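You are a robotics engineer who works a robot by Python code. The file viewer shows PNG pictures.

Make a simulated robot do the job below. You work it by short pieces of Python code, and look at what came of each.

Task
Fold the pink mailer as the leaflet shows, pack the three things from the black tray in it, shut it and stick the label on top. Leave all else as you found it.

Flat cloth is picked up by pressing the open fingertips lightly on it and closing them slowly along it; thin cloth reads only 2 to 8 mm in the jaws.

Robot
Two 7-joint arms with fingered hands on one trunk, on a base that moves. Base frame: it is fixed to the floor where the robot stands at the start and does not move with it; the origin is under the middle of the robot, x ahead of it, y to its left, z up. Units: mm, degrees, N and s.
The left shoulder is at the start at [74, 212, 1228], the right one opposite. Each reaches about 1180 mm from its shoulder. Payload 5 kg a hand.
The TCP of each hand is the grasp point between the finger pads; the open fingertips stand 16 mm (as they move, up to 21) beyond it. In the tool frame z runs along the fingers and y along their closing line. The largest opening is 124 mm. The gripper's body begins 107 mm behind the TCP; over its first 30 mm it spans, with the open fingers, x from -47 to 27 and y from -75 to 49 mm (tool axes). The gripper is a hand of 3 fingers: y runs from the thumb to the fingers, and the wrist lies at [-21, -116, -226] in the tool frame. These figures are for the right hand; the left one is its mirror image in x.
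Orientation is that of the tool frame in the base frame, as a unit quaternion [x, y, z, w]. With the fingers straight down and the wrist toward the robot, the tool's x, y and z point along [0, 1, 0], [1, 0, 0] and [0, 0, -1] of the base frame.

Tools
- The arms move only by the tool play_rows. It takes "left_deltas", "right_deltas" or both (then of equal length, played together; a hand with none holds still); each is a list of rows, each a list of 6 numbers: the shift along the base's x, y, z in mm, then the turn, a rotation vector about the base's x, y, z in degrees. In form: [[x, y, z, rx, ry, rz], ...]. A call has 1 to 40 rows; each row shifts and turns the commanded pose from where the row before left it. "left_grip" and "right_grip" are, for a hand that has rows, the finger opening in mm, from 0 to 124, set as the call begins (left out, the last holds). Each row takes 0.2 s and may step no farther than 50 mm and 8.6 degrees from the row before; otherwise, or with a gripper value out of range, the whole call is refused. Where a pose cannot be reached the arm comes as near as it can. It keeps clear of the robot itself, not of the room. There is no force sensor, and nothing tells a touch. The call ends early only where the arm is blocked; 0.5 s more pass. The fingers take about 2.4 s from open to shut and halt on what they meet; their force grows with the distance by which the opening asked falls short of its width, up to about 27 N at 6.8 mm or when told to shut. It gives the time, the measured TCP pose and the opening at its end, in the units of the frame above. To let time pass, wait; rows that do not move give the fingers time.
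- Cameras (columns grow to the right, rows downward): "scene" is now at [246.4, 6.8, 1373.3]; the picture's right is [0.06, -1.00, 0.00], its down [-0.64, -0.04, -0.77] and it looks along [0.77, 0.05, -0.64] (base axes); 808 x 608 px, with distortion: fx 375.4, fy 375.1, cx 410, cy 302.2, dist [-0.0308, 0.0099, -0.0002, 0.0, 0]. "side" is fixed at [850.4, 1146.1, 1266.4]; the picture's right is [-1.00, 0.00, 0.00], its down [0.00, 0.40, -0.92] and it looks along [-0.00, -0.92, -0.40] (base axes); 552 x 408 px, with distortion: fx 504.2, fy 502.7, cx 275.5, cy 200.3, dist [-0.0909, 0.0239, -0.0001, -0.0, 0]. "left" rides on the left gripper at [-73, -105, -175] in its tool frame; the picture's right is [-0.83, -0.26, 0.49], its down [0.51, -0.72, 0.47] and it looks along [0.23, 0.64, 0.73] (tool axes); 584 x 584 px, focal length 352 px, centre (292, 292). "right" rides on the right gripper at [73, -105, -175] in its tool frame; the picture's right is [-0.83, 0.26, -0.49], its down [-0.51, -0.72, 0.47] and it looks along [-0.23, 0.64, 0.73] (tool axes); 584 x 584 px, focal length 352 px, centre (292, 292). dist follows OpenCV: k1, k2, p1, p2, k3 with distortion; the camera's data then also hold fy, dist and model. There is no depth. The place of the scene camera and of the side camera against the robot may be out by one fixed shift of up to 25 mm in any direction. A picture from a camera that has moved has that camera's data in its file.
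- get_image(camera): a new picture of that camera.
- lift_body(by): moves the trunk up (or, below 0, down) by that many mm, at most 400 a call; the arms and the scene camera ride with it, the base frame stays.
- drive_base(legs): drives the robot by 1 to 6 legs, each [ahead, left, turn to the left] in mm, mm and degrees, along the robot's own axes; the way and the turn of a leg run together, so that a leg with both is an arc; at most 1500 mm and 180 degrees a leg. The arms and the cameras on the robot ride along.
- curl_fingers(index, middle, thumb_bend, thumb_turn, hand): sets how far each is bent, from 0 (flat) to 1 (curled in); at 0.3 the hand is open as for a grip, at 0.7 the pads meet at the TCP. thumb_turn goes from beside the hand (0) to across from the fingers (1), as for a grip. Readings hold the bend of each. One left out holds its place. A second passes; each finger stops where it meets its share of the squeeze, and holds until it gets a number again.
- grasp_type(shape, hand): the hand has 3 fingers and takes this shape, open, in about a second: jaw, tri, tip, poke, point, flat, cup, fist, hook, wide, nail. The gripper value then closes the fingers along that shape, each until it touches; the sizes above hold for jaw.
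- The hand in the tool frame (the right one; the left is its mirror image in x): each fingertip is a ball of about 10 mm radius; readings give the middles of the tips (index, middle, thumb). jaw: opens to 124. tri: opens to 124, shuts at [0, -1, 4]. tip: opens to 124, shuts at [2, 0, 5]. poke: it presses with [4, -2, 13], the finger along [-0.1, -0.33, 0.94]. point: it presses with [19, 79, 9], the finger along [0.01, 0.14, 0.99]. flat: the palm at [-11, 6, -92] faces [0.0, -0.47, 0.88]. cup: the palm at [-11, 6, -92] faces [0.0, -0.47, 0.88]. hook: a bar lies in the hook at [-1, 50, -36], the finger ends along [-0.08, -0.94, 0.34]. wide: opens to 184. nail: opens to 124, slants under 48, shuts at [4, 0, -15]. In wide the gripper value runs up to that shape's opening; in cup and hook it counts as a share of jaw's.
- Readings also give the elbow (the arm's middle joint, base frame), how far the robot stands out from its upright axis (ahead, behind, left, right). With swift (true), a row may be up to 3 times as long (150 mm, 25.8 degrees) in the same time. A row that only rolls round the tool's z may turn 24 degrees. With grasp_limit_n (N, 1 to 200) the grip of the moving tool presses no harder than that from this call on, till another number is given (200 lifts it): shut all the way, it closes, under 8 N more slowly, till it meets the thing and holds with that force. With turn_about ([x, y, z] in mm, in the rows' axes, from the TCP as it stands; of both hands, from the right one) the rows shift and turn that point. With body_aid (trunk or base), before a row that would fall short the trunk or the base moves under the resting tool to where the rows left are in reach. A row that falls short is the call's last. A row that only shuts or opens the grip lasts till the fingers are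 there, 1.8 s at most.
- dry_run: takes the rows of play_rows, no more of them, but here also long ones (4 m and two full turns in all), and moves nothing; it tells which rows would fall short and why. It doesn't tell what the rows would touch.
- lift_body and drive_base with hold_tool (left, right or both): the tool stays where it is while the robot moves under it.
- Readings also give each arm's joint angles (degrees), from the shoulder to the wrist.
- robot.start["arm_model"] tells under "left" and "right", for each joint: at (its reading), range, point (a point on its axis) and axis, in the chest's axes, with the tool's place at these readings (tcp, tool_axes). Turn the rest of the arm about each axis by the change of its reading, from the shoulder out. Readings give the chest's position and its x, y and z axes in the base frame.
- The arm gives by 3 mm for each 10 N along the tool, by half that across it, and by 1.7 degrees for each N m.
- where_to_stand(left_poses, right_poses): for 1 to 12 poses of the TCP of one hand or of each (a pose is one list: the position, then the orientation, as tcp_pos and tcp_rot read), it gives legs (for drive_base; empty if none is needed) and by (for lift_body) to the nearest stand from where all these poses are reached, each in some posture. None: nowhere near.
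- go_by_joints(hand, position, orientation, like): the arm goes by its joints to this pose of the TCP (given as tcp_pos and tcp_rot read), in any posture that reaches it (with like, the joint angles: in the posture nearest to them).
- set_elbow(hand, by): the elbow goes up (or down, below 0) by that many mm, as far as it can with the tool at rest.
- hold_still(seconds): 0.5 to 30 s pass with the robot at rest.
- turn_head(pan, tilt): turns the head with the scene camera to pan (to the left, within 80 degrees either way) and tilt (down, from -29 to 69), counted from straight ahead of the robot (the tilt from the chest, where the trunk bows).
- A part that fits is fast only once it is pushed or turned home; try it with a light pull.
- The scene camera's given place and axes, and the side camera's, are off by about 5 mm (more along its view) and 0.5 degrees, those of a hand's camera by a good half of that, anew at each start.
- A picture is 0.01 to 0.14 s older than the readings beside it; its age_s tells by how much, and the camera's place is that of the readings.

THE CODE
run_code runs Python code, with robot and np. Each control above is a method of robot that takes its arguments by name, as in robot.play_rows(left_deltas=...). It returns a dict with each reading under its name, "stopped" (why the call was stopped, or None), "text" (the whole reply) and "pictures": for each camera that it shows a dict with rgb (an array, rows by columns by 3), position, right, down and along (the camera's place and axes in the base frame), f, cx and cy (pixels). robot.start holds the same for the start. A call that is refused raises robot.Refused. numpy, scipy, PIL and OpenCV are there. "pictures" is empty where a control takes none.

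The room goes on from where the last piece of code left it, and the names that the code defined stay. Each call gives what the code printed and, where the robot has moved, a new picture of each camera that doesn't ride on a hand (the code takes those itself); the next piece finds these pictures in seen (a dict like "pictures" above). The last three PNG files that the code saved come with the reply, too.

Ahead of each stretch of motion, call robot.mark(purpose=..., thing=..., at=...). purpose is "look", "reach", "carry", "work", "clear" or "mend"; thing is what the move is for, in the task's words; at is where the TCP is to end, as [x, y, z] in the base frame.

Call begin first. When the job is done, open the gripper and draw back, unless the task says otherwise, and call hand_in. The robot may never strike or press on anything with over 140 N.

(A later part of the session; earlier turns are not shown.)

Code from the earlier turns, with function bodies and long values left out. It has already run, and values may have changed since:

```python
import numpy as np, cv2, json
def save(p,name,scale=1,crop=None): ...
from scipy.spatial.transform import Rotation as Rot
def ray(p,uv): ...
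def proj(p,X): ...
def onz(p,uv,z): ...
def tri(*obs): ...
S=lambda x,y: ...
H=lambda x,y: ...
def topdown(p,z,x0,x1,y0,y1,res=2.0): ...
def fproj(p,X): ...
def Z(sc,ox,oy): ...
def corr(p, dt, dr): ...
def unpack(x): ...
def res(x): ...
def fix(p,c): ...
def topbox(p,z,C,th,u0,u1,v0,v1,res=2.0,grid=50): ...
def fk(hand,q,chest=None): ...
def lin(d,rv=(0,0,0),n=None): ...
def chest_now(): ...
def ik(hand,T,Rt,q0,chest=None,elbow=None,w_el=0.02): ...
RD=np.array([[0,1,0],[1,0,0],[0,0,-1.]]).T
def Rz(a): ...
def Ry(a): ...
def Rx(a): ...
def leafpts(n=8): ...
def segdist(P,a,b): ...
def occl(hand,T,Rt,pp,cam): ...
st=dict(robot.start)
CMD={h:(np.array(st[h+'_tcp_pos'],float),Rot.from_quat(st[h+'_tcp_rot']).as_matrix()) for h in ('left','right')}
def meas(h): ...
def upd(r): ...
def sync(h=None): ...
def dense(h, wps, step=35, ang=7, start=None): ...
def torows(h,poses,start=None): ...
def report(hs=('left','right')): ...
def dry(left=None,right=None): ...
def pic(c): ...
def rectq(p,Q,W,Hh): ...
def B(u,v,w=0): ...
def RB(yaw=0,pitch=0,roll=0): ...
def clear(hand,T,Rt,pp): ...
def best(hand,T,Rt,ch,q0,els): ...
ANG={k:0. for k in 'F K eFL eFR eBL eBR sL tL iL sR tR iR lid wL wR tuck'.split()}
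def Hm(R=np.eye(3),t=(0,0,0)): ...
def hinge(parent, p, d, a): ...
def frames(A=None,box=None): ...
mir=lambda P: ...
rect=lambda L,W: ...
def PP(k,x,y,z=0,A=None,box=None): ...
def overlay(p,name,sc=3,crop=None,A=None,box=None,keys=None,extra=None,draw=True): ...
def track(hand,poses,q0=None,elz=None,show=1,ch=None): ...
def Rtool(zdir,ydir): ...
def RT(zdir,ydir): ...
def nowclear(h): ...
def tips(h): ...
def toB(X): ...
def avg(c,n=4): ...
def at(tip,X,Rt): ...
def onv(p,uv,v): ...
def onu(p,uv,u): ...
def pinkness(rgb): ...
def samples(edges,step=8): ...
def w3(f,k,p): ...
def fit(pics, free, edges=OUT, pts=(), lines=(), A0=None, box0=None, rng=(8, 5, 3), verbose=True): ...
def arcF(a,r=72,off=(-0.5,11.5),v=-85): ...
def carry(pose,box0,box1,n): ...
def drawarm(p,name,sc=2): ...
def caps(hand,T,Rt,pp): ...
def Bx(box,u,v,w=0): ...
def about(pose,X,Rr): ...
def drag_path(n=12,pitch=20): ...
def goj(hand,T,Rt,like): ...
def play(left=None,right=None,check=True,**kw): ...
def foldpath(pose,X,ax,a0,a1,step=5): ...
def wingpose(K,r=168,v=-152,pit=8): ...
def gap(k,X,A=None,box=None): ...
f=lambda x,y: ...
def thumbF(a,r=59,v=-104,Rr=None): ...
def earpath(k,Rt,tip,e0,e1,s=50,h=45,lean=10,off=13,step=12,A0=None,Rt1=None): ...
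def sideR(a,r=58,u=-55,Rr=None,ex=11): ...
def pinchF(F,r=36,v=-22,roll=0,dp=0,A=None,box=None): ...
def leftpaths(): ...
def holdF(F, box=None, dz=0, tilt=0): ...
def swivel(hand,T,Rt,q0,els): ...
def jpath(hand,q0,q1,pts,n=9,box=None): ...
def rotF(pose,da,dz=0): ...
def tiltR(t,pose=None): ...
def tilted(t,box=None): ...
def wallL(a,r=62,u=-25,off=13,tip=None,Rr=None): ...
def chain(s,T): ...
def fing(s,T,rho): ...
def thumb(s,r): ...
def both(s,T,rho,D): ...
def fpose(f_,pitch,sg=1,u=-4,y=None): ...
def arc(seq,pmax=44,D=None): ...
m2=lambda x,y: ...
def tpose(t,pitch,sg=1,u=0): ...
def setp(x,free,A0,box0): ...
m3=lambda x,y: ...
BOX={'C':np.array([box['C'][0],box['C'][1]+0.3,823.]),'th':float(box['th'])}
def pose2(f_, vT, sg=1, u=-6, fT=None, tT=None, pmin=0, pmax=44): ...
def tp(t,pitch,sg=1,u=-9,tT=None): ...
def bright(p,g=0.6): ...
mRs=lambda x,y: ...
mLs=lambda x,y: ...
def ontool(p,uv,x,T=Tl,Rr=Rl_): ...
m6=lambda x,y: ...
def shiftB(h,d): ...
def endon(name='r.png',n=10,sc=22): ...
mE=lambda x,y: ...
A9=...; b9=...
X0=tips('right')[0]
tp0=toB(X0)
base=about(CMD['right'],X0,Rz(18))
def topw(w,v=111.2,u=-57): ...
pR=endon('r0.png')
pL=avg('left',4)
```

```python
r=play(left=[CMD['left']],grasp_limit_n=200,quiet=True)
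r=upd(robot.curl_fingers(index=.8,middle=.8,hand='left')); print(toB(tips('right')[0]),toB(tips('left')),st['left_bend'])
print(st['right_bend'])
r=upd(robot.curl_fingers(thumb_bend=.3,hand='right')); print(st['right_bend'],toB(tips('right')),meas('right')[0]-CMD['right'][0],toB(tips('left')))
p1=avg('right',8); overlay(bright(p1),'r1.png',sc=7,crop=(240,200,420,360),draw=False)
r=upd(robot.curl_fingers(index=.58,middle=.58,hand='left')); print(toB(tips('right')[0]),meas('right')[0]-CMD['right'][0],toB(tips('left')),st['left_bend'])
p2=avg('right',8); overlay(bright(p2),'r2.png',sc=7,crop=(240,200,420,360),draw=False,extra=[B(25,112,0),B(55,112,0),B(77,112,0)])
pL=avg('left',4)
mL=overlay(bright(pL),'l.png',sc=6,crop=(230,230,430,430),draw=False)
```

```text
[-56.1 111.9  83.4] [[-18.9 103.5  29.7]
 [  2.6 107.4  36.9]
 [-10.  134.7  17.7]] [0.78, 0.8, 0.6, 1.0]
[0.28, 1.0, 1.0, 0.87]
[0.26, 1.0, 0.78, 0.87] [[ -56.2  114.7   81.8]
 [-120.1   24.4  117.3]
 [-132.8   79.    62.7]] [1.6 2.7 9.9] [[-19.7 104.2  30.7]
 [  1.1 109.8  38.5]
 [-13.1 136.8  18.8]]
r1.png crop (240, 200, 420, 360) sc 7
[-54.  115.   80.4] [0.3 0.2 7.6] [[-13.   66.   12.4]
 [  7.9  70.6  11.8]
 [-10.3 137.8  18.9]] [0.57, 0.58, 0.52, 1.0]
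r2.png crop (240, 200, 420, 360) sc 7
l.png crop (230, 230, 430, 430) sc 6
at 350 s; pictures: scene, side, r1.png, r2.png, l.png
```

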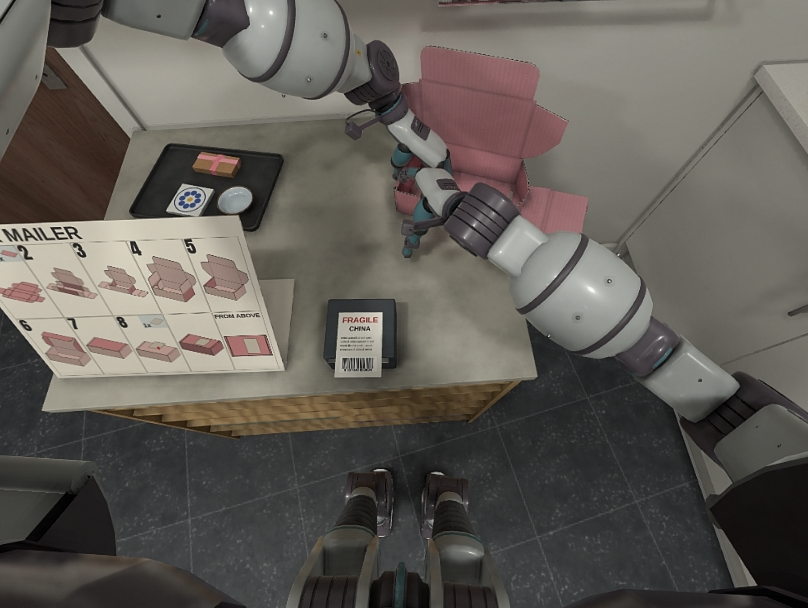

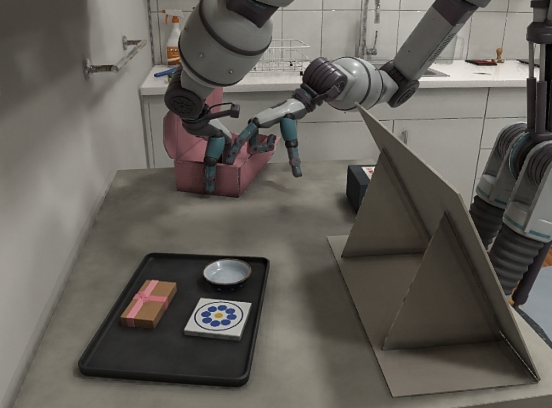

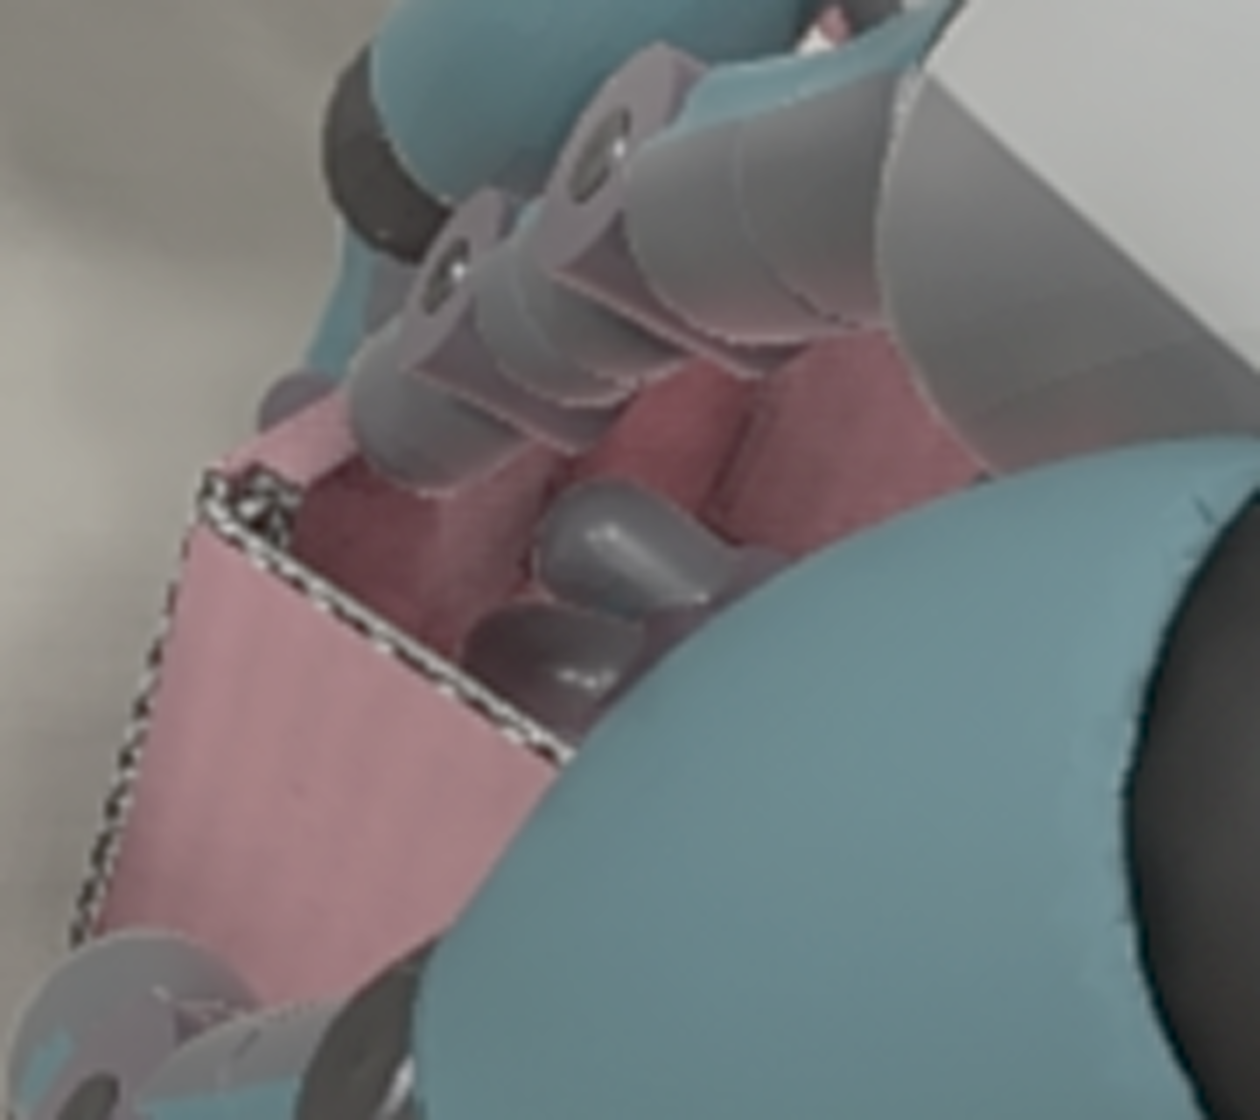

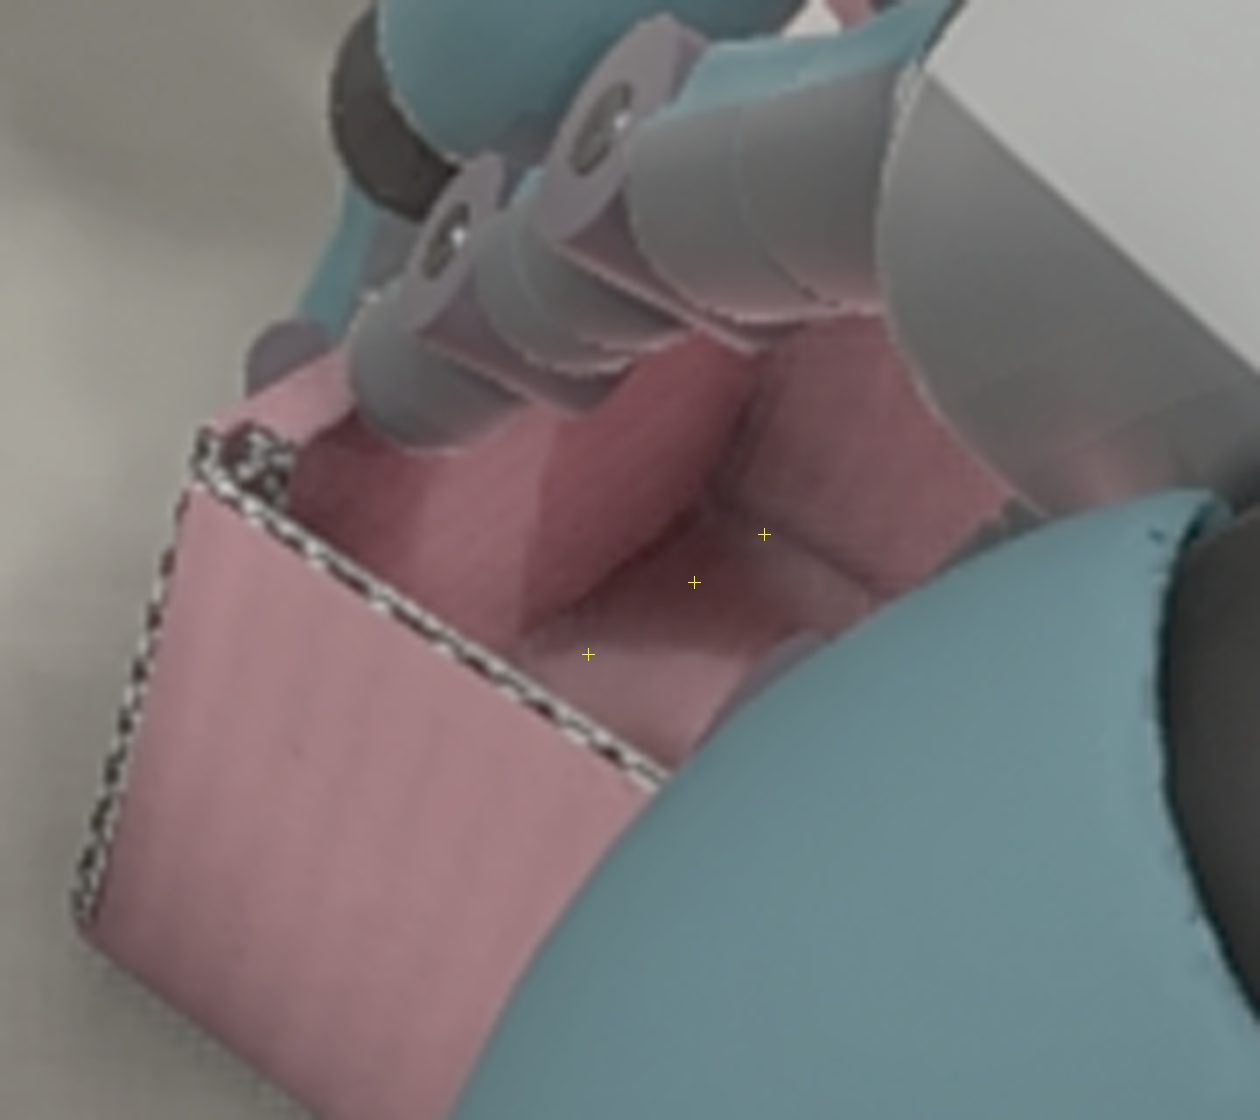

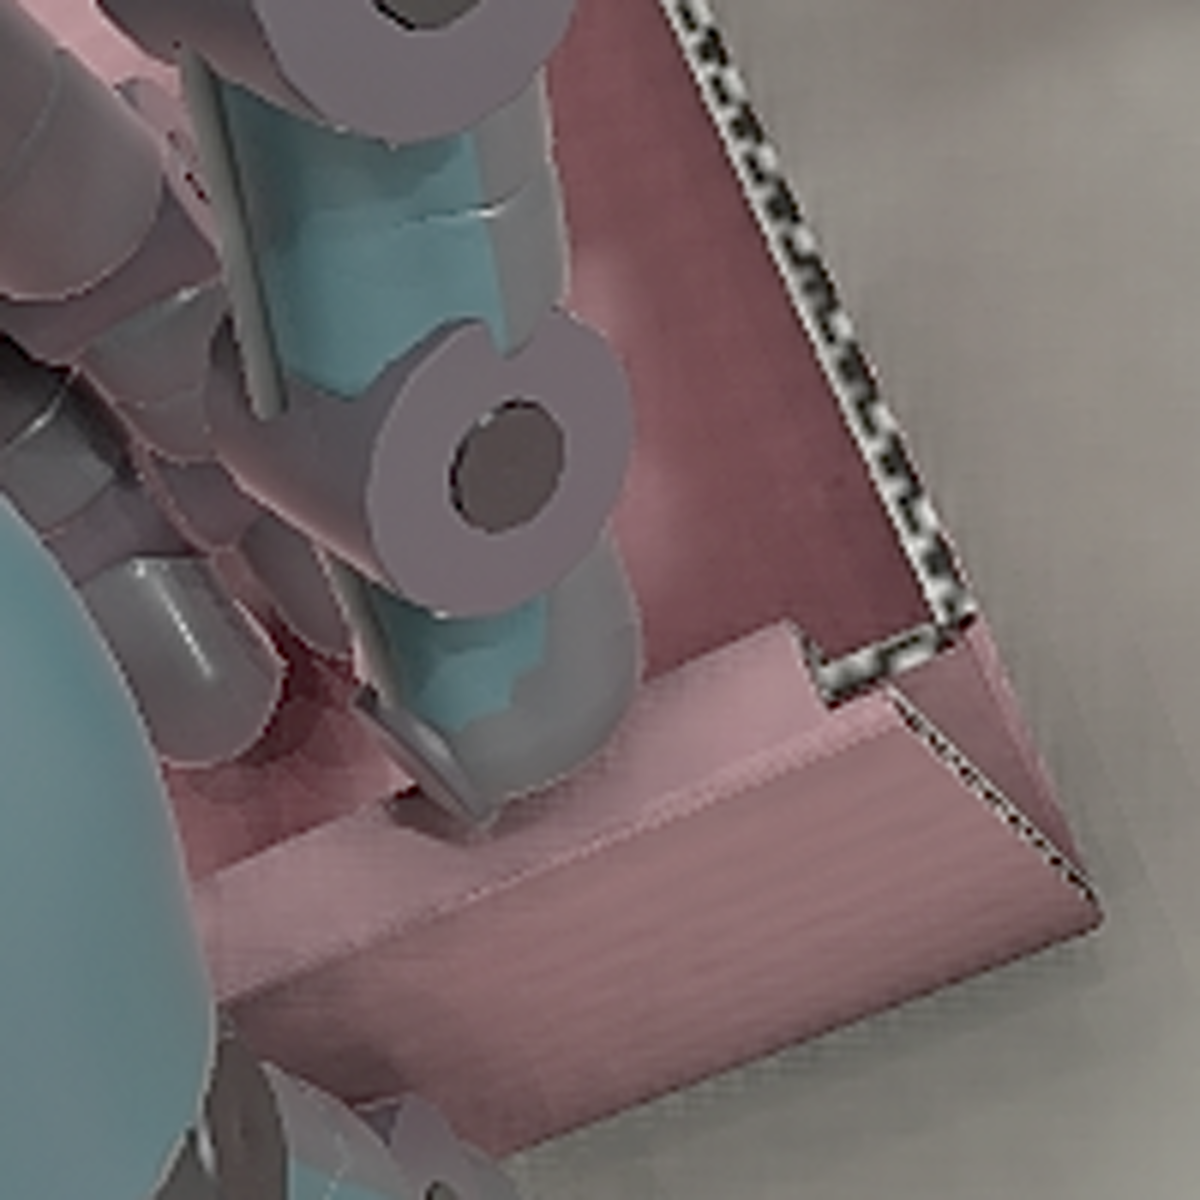

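```python
robot.mark(purpose='clear',thing='top of the left side wall',at=[float(x) for x in topw(95,112)[0]])
r=upd(robot.curl_fingers(index=.65,middle=.65,hand='left')); print(toB(tips('left')))
r=play(right=dense('right',[topw(76,112)+(2.5,)]),quiet=True); print(toB(tips('right')[0]),meas('right')[0]-CMD['right'][0])
p1=avg('right',8); overlay(bright(p1),'r1.png',sc=7,crop=(240,200,420,360),draw=False)
r=play(right=dense('right',[topw(85,113)+(2,),topw(95,113)+(5,)]),quiet=True); print(toB(tips('right')[0]),meas('right')[0]-CMD['right'][0],toB(tips('left')))
p2=avg('right',8); overlay(bright(p2),'r2.png',sc=7,crop=(240,200,420,360),draw=False)
pL=avg('left',4)
mL=overlay(bright(pL),'l.png',sc=6,crop=(230,230,430,430),draw=False)
```

```text
[[-14.4  70.6  12.1]
 [  9.2  80.   13. ]
 [-11.3 138.8  19.6]]
[-53.5 117.1  83.7] [-0.7  0.6  1.8]
r1.png crop (240, 200, 420, 360) sc 7
[-54.  117.5 100.2] [0.4 1.8 1.1] [[-15.8  84.9  10.7]
 [  9.5  80.9  10.4]
 [-10.5 138.3  16.4]]
r2.png crop (240, 200, 420, 360) sc 7
l.png crop (230, 230, 430, 430) sc 6
at 355 s; pictures: scene, side, r1.png, r2.png, l.png
```

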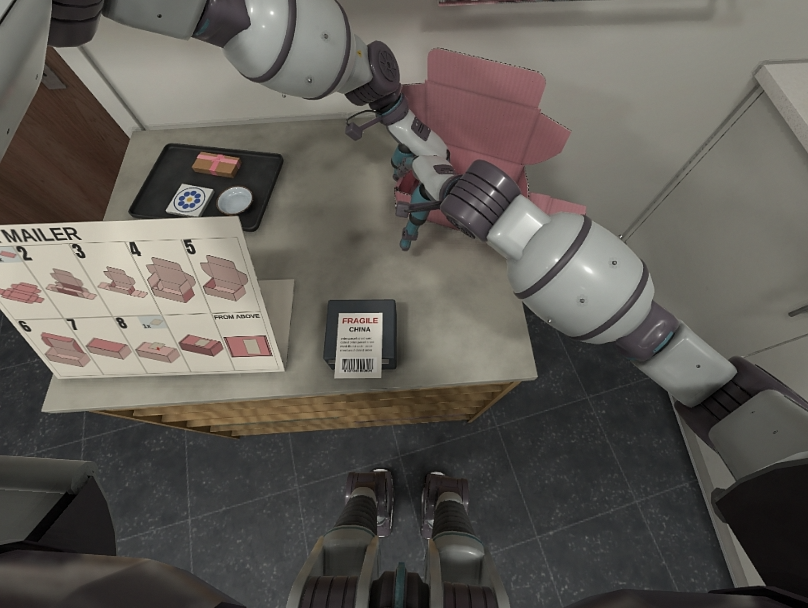

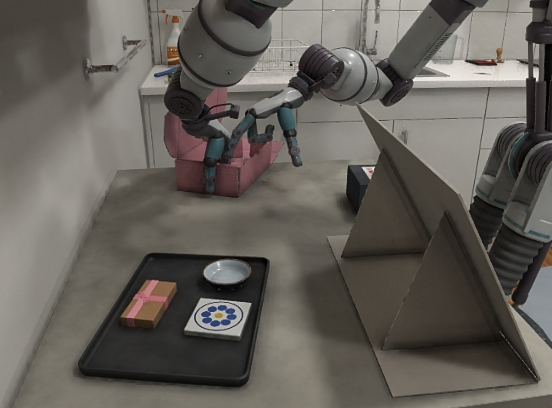

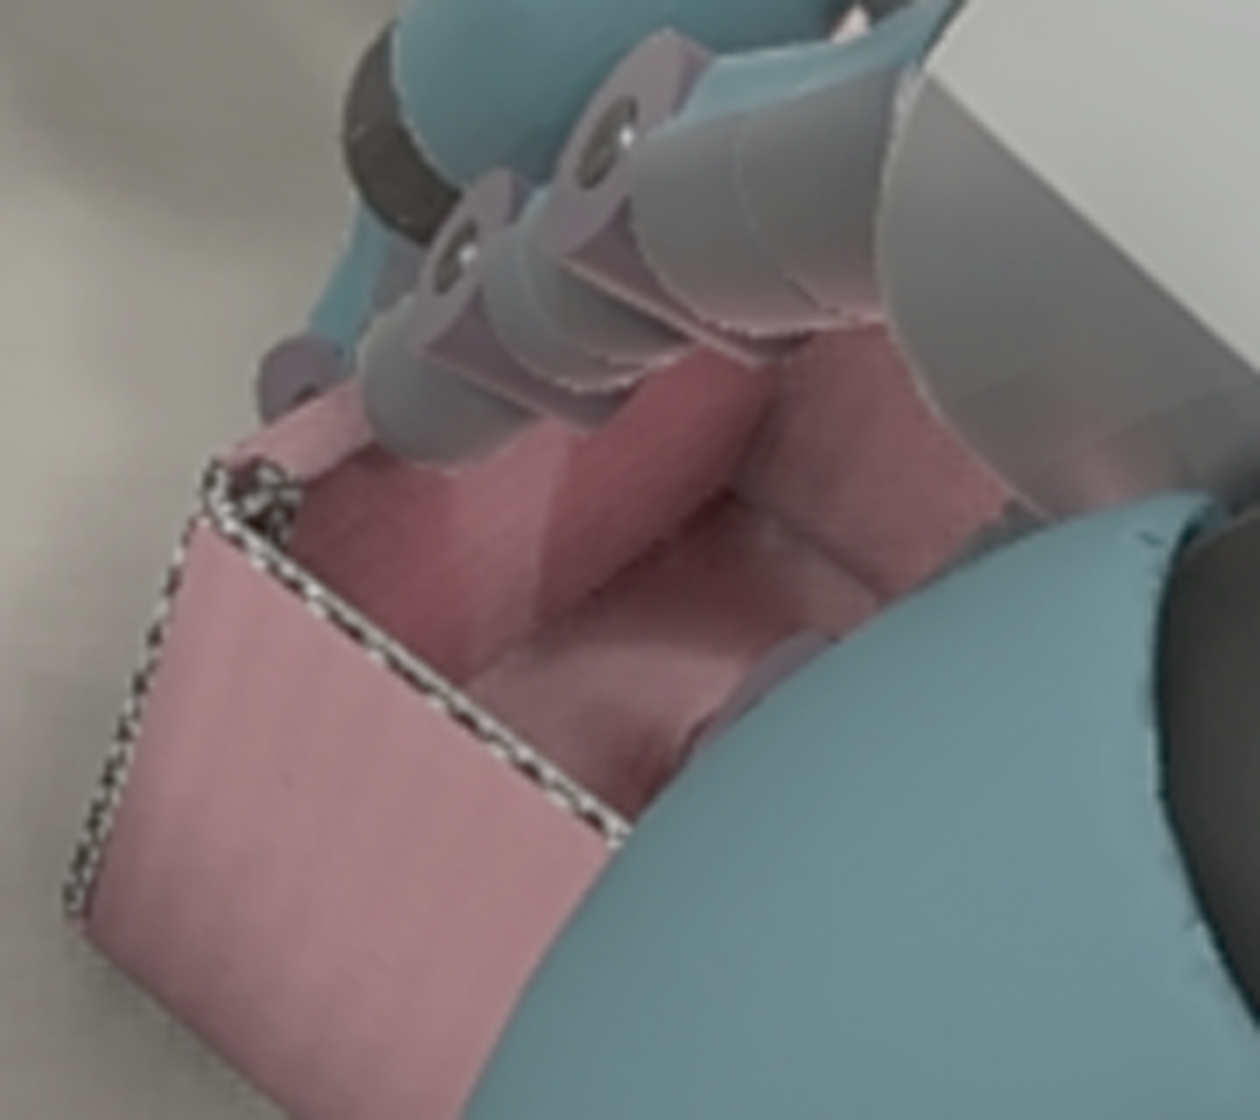

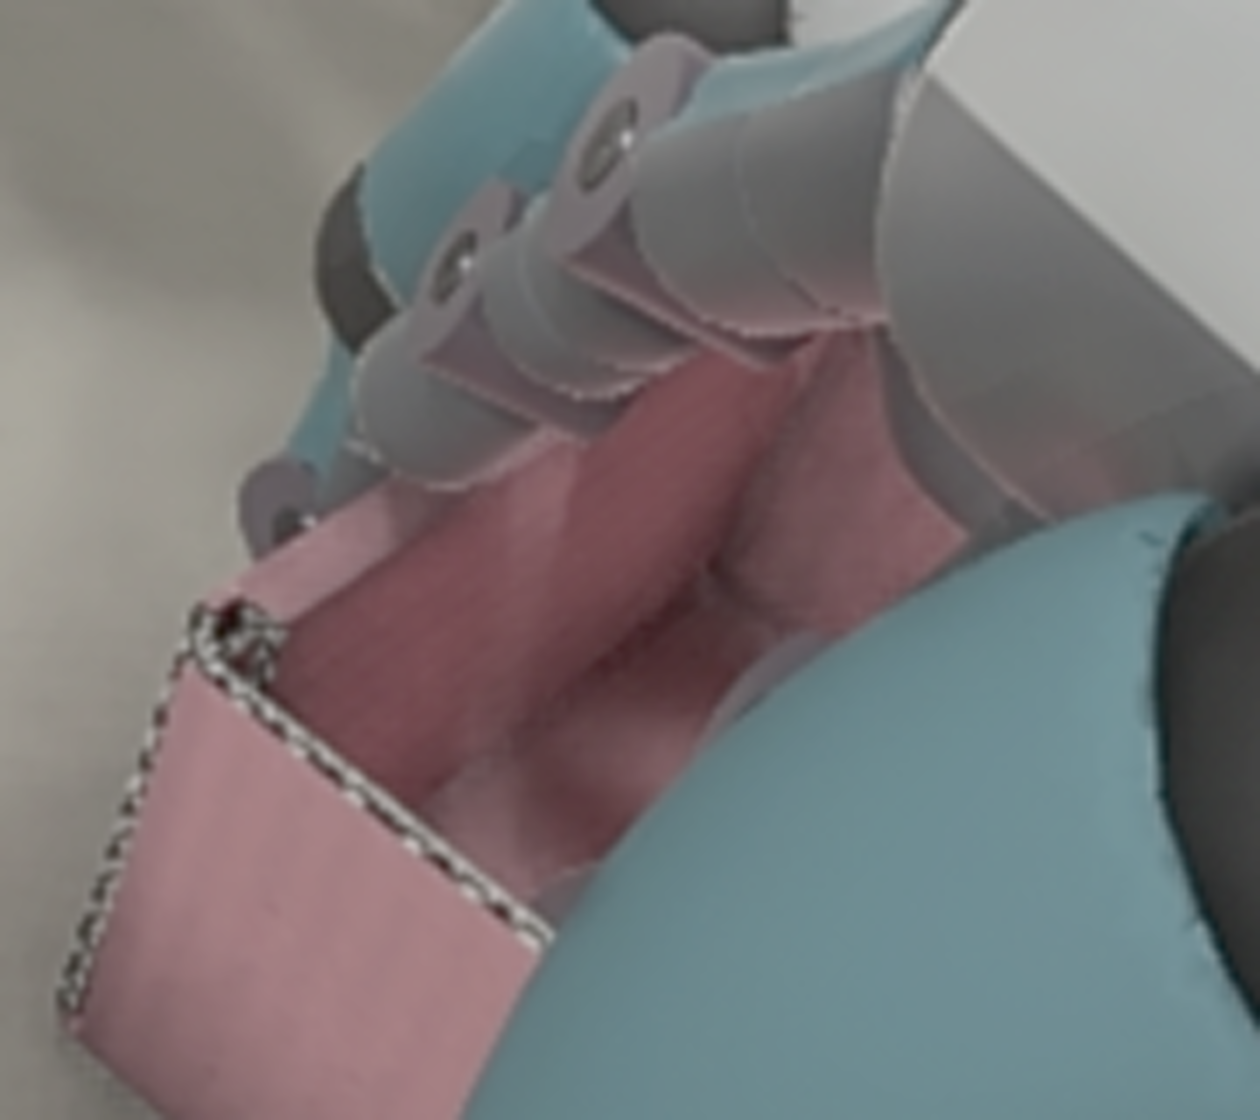

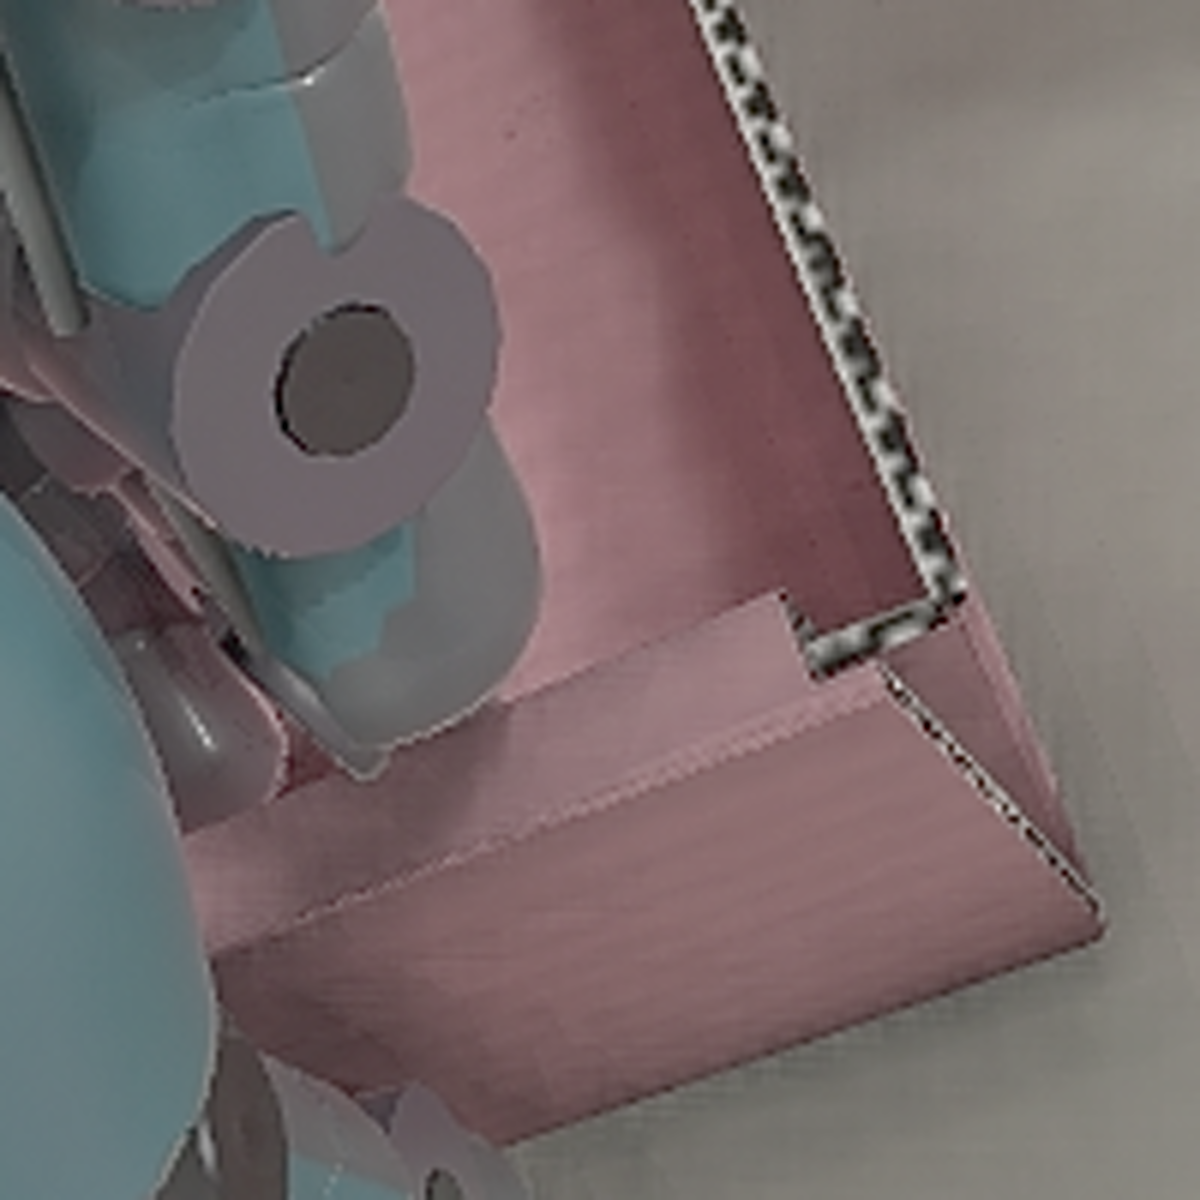

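```python
ps={c:avg(c,4) for c in ['scene','side','left','right']}
from PIL import Image
def sv(p,name,sc=2,crop=None,g=1.0):
    im=np.clip(np.asarray(p['rgb'],float),0,255)
    im=(255*(im/255)**(1/g)).astype(np.uint8)
    I=Image.fromarray(im)
    if crop: I=I.crop(crop)
    I=I.resize((int(I.width*sc),int(I.height*sc)),Image.LANCZOS)
    I.save(name)
sv(ps['scene'],'a.png',1.6)
sv(ps['left'],'b.png',1.7)
sv(ps['right'],'c.png',1.7)
```

```text
at 355 s; pictures: a.png, b.png, c.png
```

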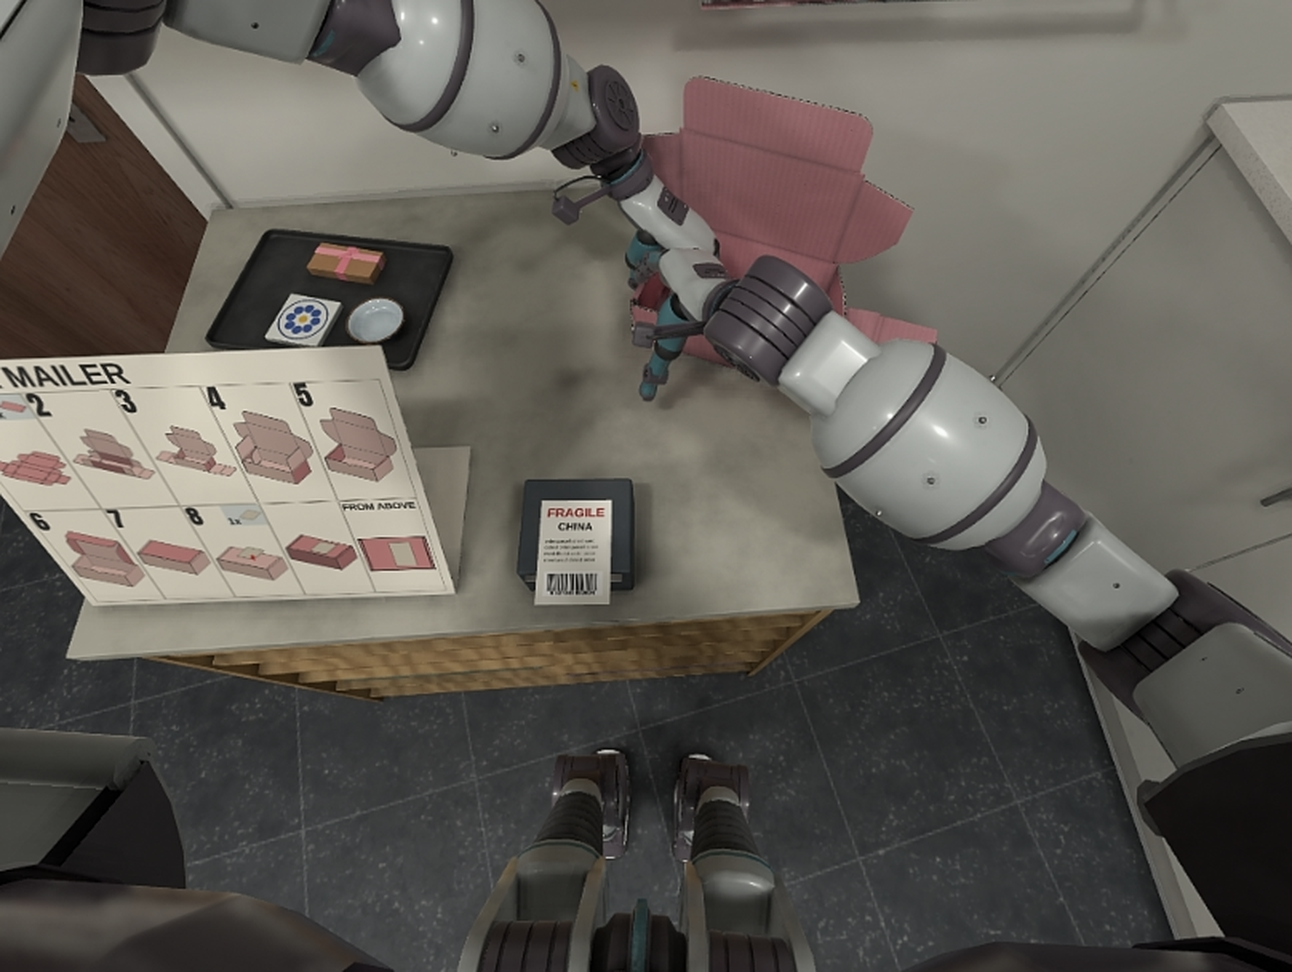

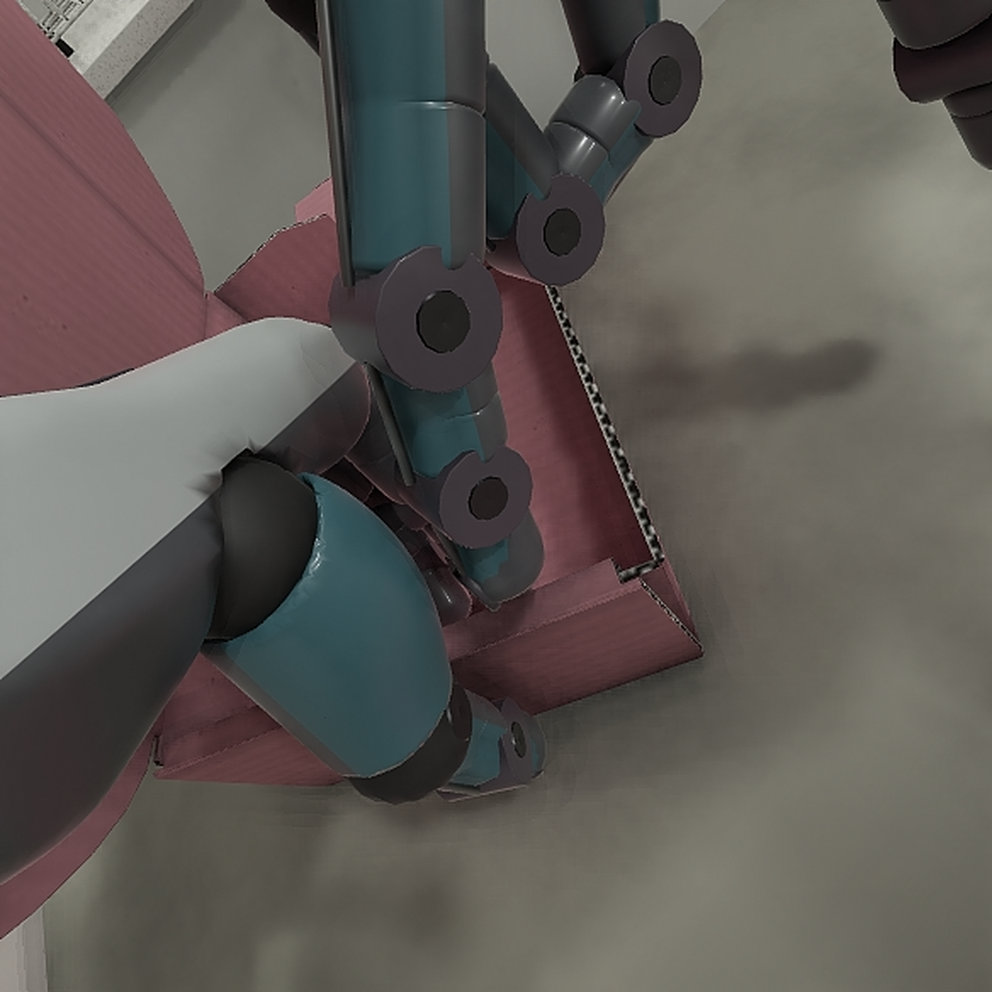

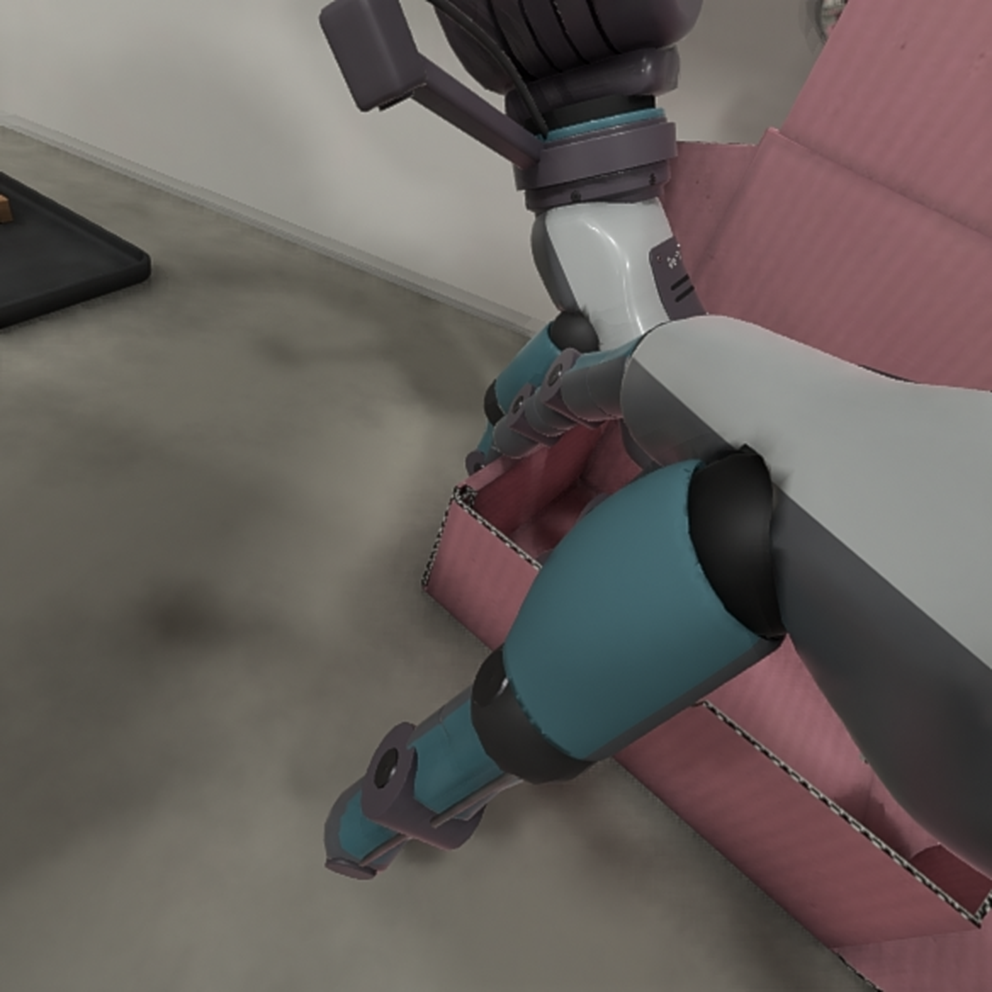

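```python
pl,pr,psn,psd=ps['left'],ps['right'],ps['scene'],ps['side']
m17=lambda x,y:((x+.5)/1.7-.5,(y+.5)/1.7-.5)
m16=lambda x,y:((x+.5)/1.6-.5,(y+.5)/1.6-.5)
pts=[(pl,'sL',(0,77.5),m17(703,654)),(pl,'sL',(0,-77.5),m17(157,776)),(pr,'F',(74.5,116),m17(980,922)),(pr,'F',(0,116),m17(832,948)),(pr,'F',(74.5,-116),m17(459,499)),(pr,'sL',(0,77.5),m17(425,588))]
A1,b1=fit([],['x','y','th','F'],edges={},pts=pts)
A1,b1=fit([psn,psd],['K','lid','tuck'],edges={'tuck': [(0, 1), (3, 4), (6, 7)], 'wL': [(3, 4), (4, 5), (5, 6)], 'wR': [(3, 4), (4, 5), (5, 6)]},A0=A1,box0=b1)
overlay(psn,'a.png',sc=None,A=A1,box=b1)
overlay(bright(pr),'b.png',sc=2,A=A1,box=b1,crop=(0,0,584,584))
overlay(psd,'c.png',sc=None,A=A1,box=b1)
```

```text
pose [973.3 -64.3 823. ] -18.26 {'F': 86.1} rms 0.72 []
[-4.4 -2.1 98.6  1.9  0.8  0.2 -0.6  0.2 -0.2 -3.7 -0.2 -2.4]
pose [973.3 -64.3 823. ] -18.26 {'K': 92.7, 'lid': 4.0, 'tuck': 2.1} rms 0.66 [54, 25]
a.png crop (374, 28, 610, 272) sc 4.918
b.png crop (0, 0, 584, 584) sc 2
c.png crop (143, 34, 303, 216) sc 6.593
at 355 s; pictures: a.png, b.png, c.png
```

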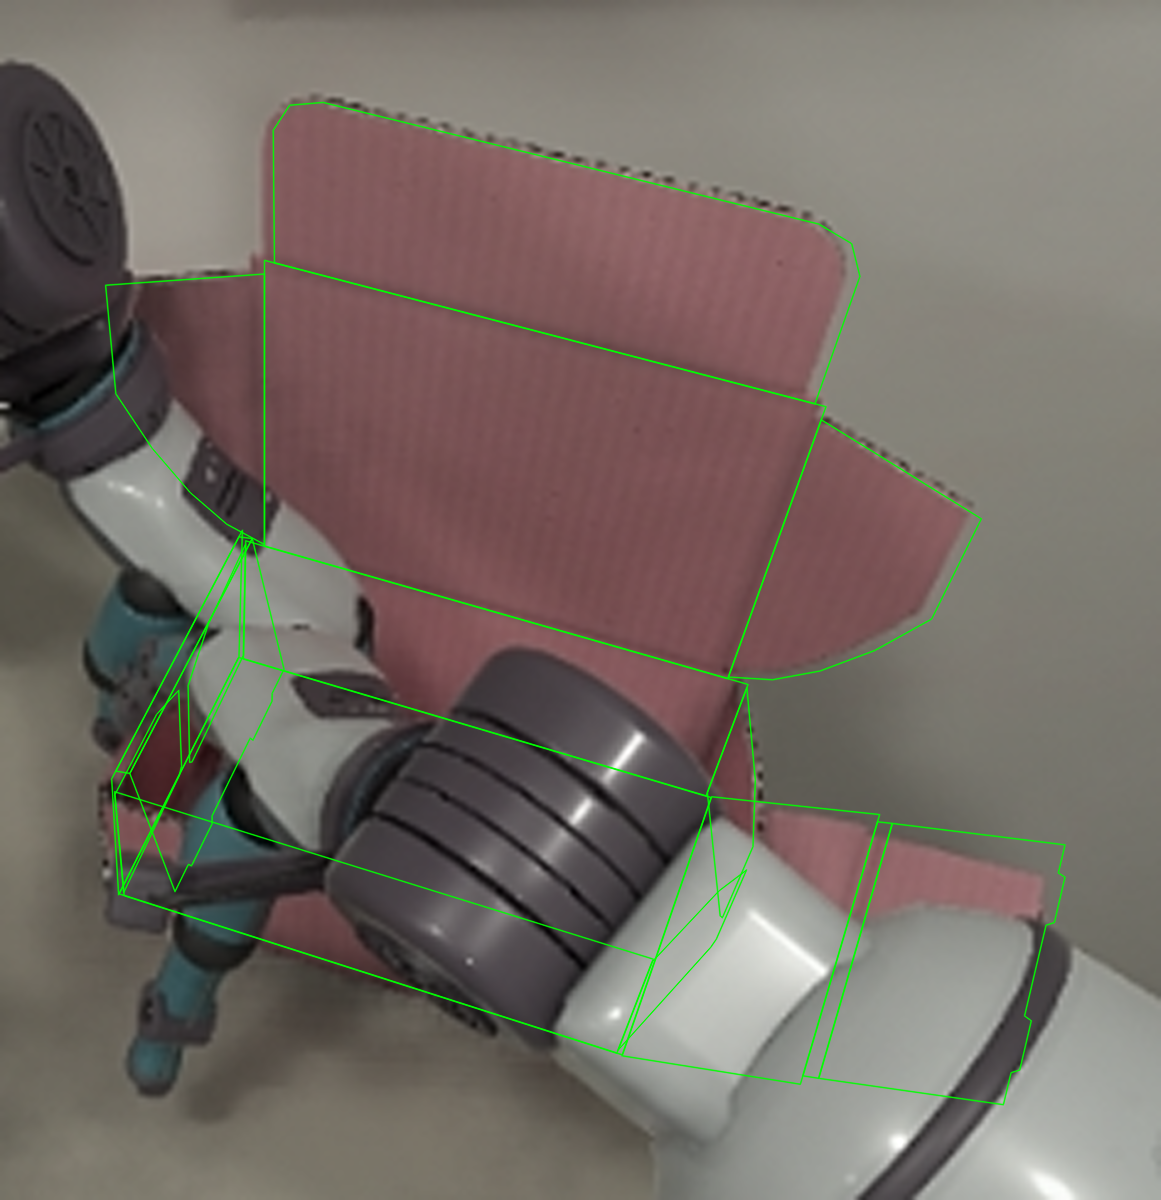

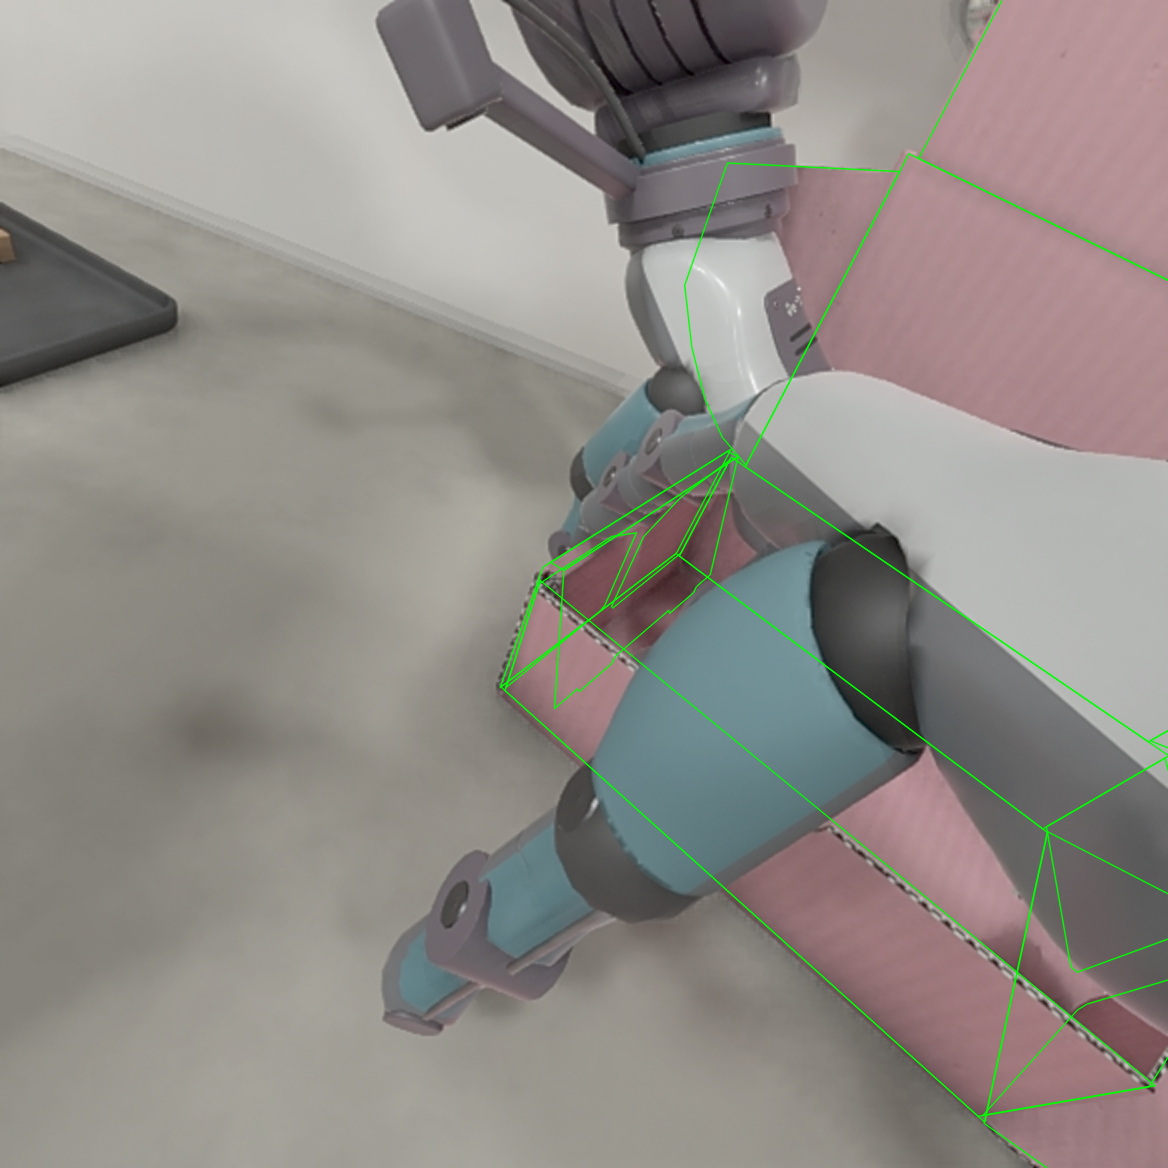

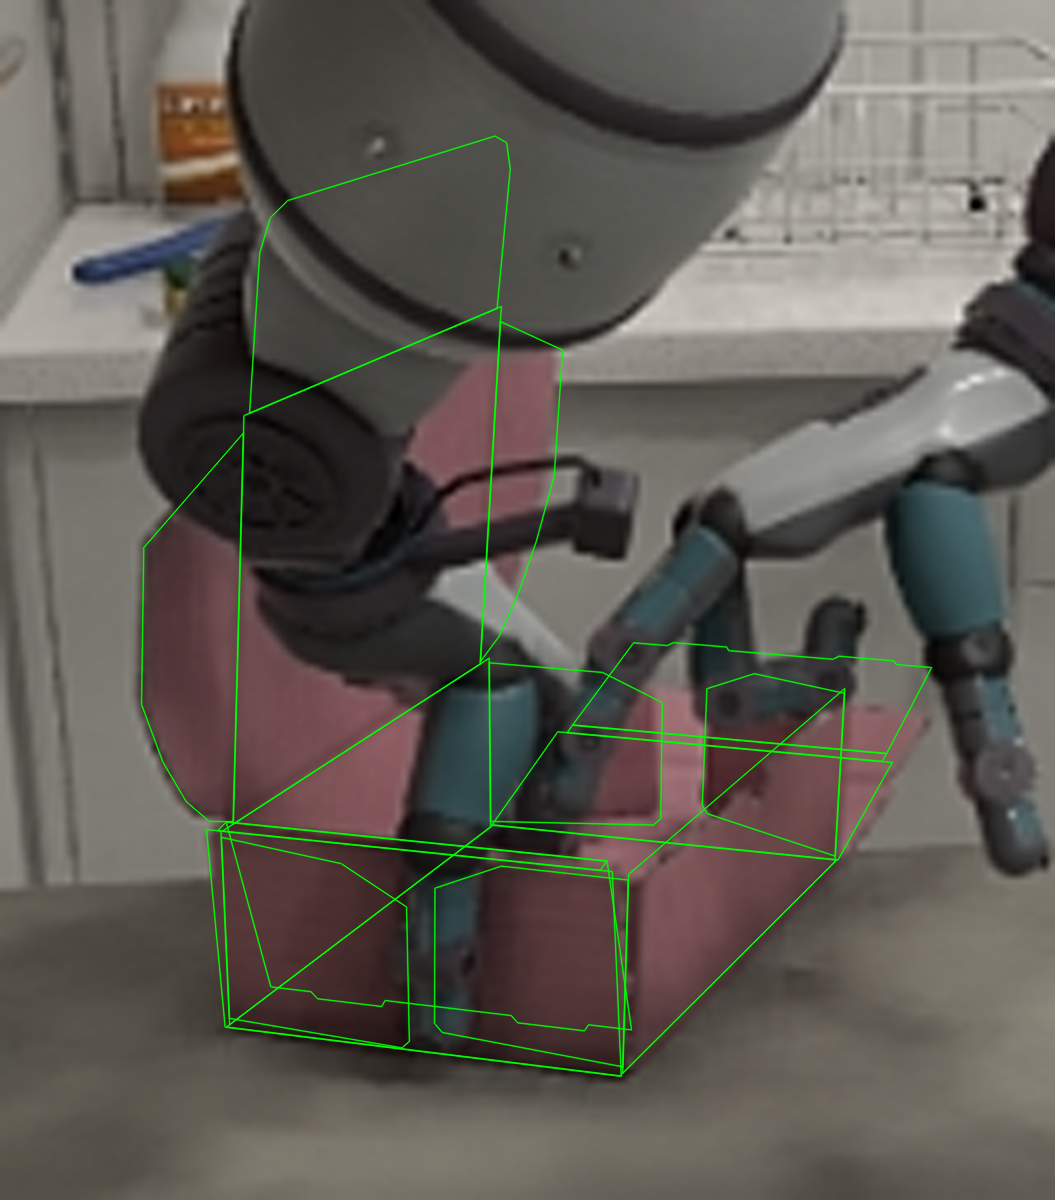

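```python
pts=[(pl,'sL',(0,77.5),m17(703,654)),(pr,'F',(74.5,116),m17(980,922)),(pr,'F',(0,116),m17(832,948)),(pr,'F',(74.5,-116),m17(459,499)),(pr,'sL',(0,77.5),m17(425,588))]
A1['sR']=3; A1['tL']=90; A1['iL']=90
A2,b2=fit([psn,psd,pr],['x','y','th','F','K','lid','tuck'],edges={'tuck': [(0, 1), (3, 4), (6, 7)], 'wL': [(3, 4), (4, 5), (5, 6)], 'wR': [(3, 4), (4, 5), (5, 6)]},pts=pts,A0=A1,box0=b1)
overlay(psn,'a.png',sc=None,A=A2,box=b2)
overlay(bright(pl),'b.png',sc=2,A=A2,box=b2,crop=(0,0,584,584))
BOX=b2; ANG=A2
def tB(h): return (Rz(-BOX['th'])@(tips(h)-BOX['C']).T).T.round(1)
print(tB('left'),tB('right'))
for h in ('left','right'):
    p,Rr=meas(h); print(h,(Rz(-BOX['th'])@(p-BOX['C'])).round(1),Rot.from_matrix(Rz(-BOX['th'])@Rr@RD.T).as_euler('ZYX',degrees=True).round(1))
```

```text
pose [974.4 -61.4 823. ] -17.35 {'F': 83.5, 'K': 93.3, 'lid': 3.2, 'tuck': 2.0} rms 0.35 [56, 25, 6]
a.png crop (372, 28, 604, 279) sc 4.781
b.png crop (0, 0, 584, 584) sc 2
[[-20.6  76.2  10.7]
 [  4.4  70.9  10.4]
 [-12.6 129.2  16.4]] [[ -57.1  110.8  100.2]
 [-126.1   25.5  142. ]
 [-197.5   49.6   75.8]]
left [-13.4  87.5  17.6] [-83.8   4.3   0. ]
right [-122.1   61.1   81.7] [24.1 -8.2 15. ]
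at 355 s; pictures: a.png, b.png
```

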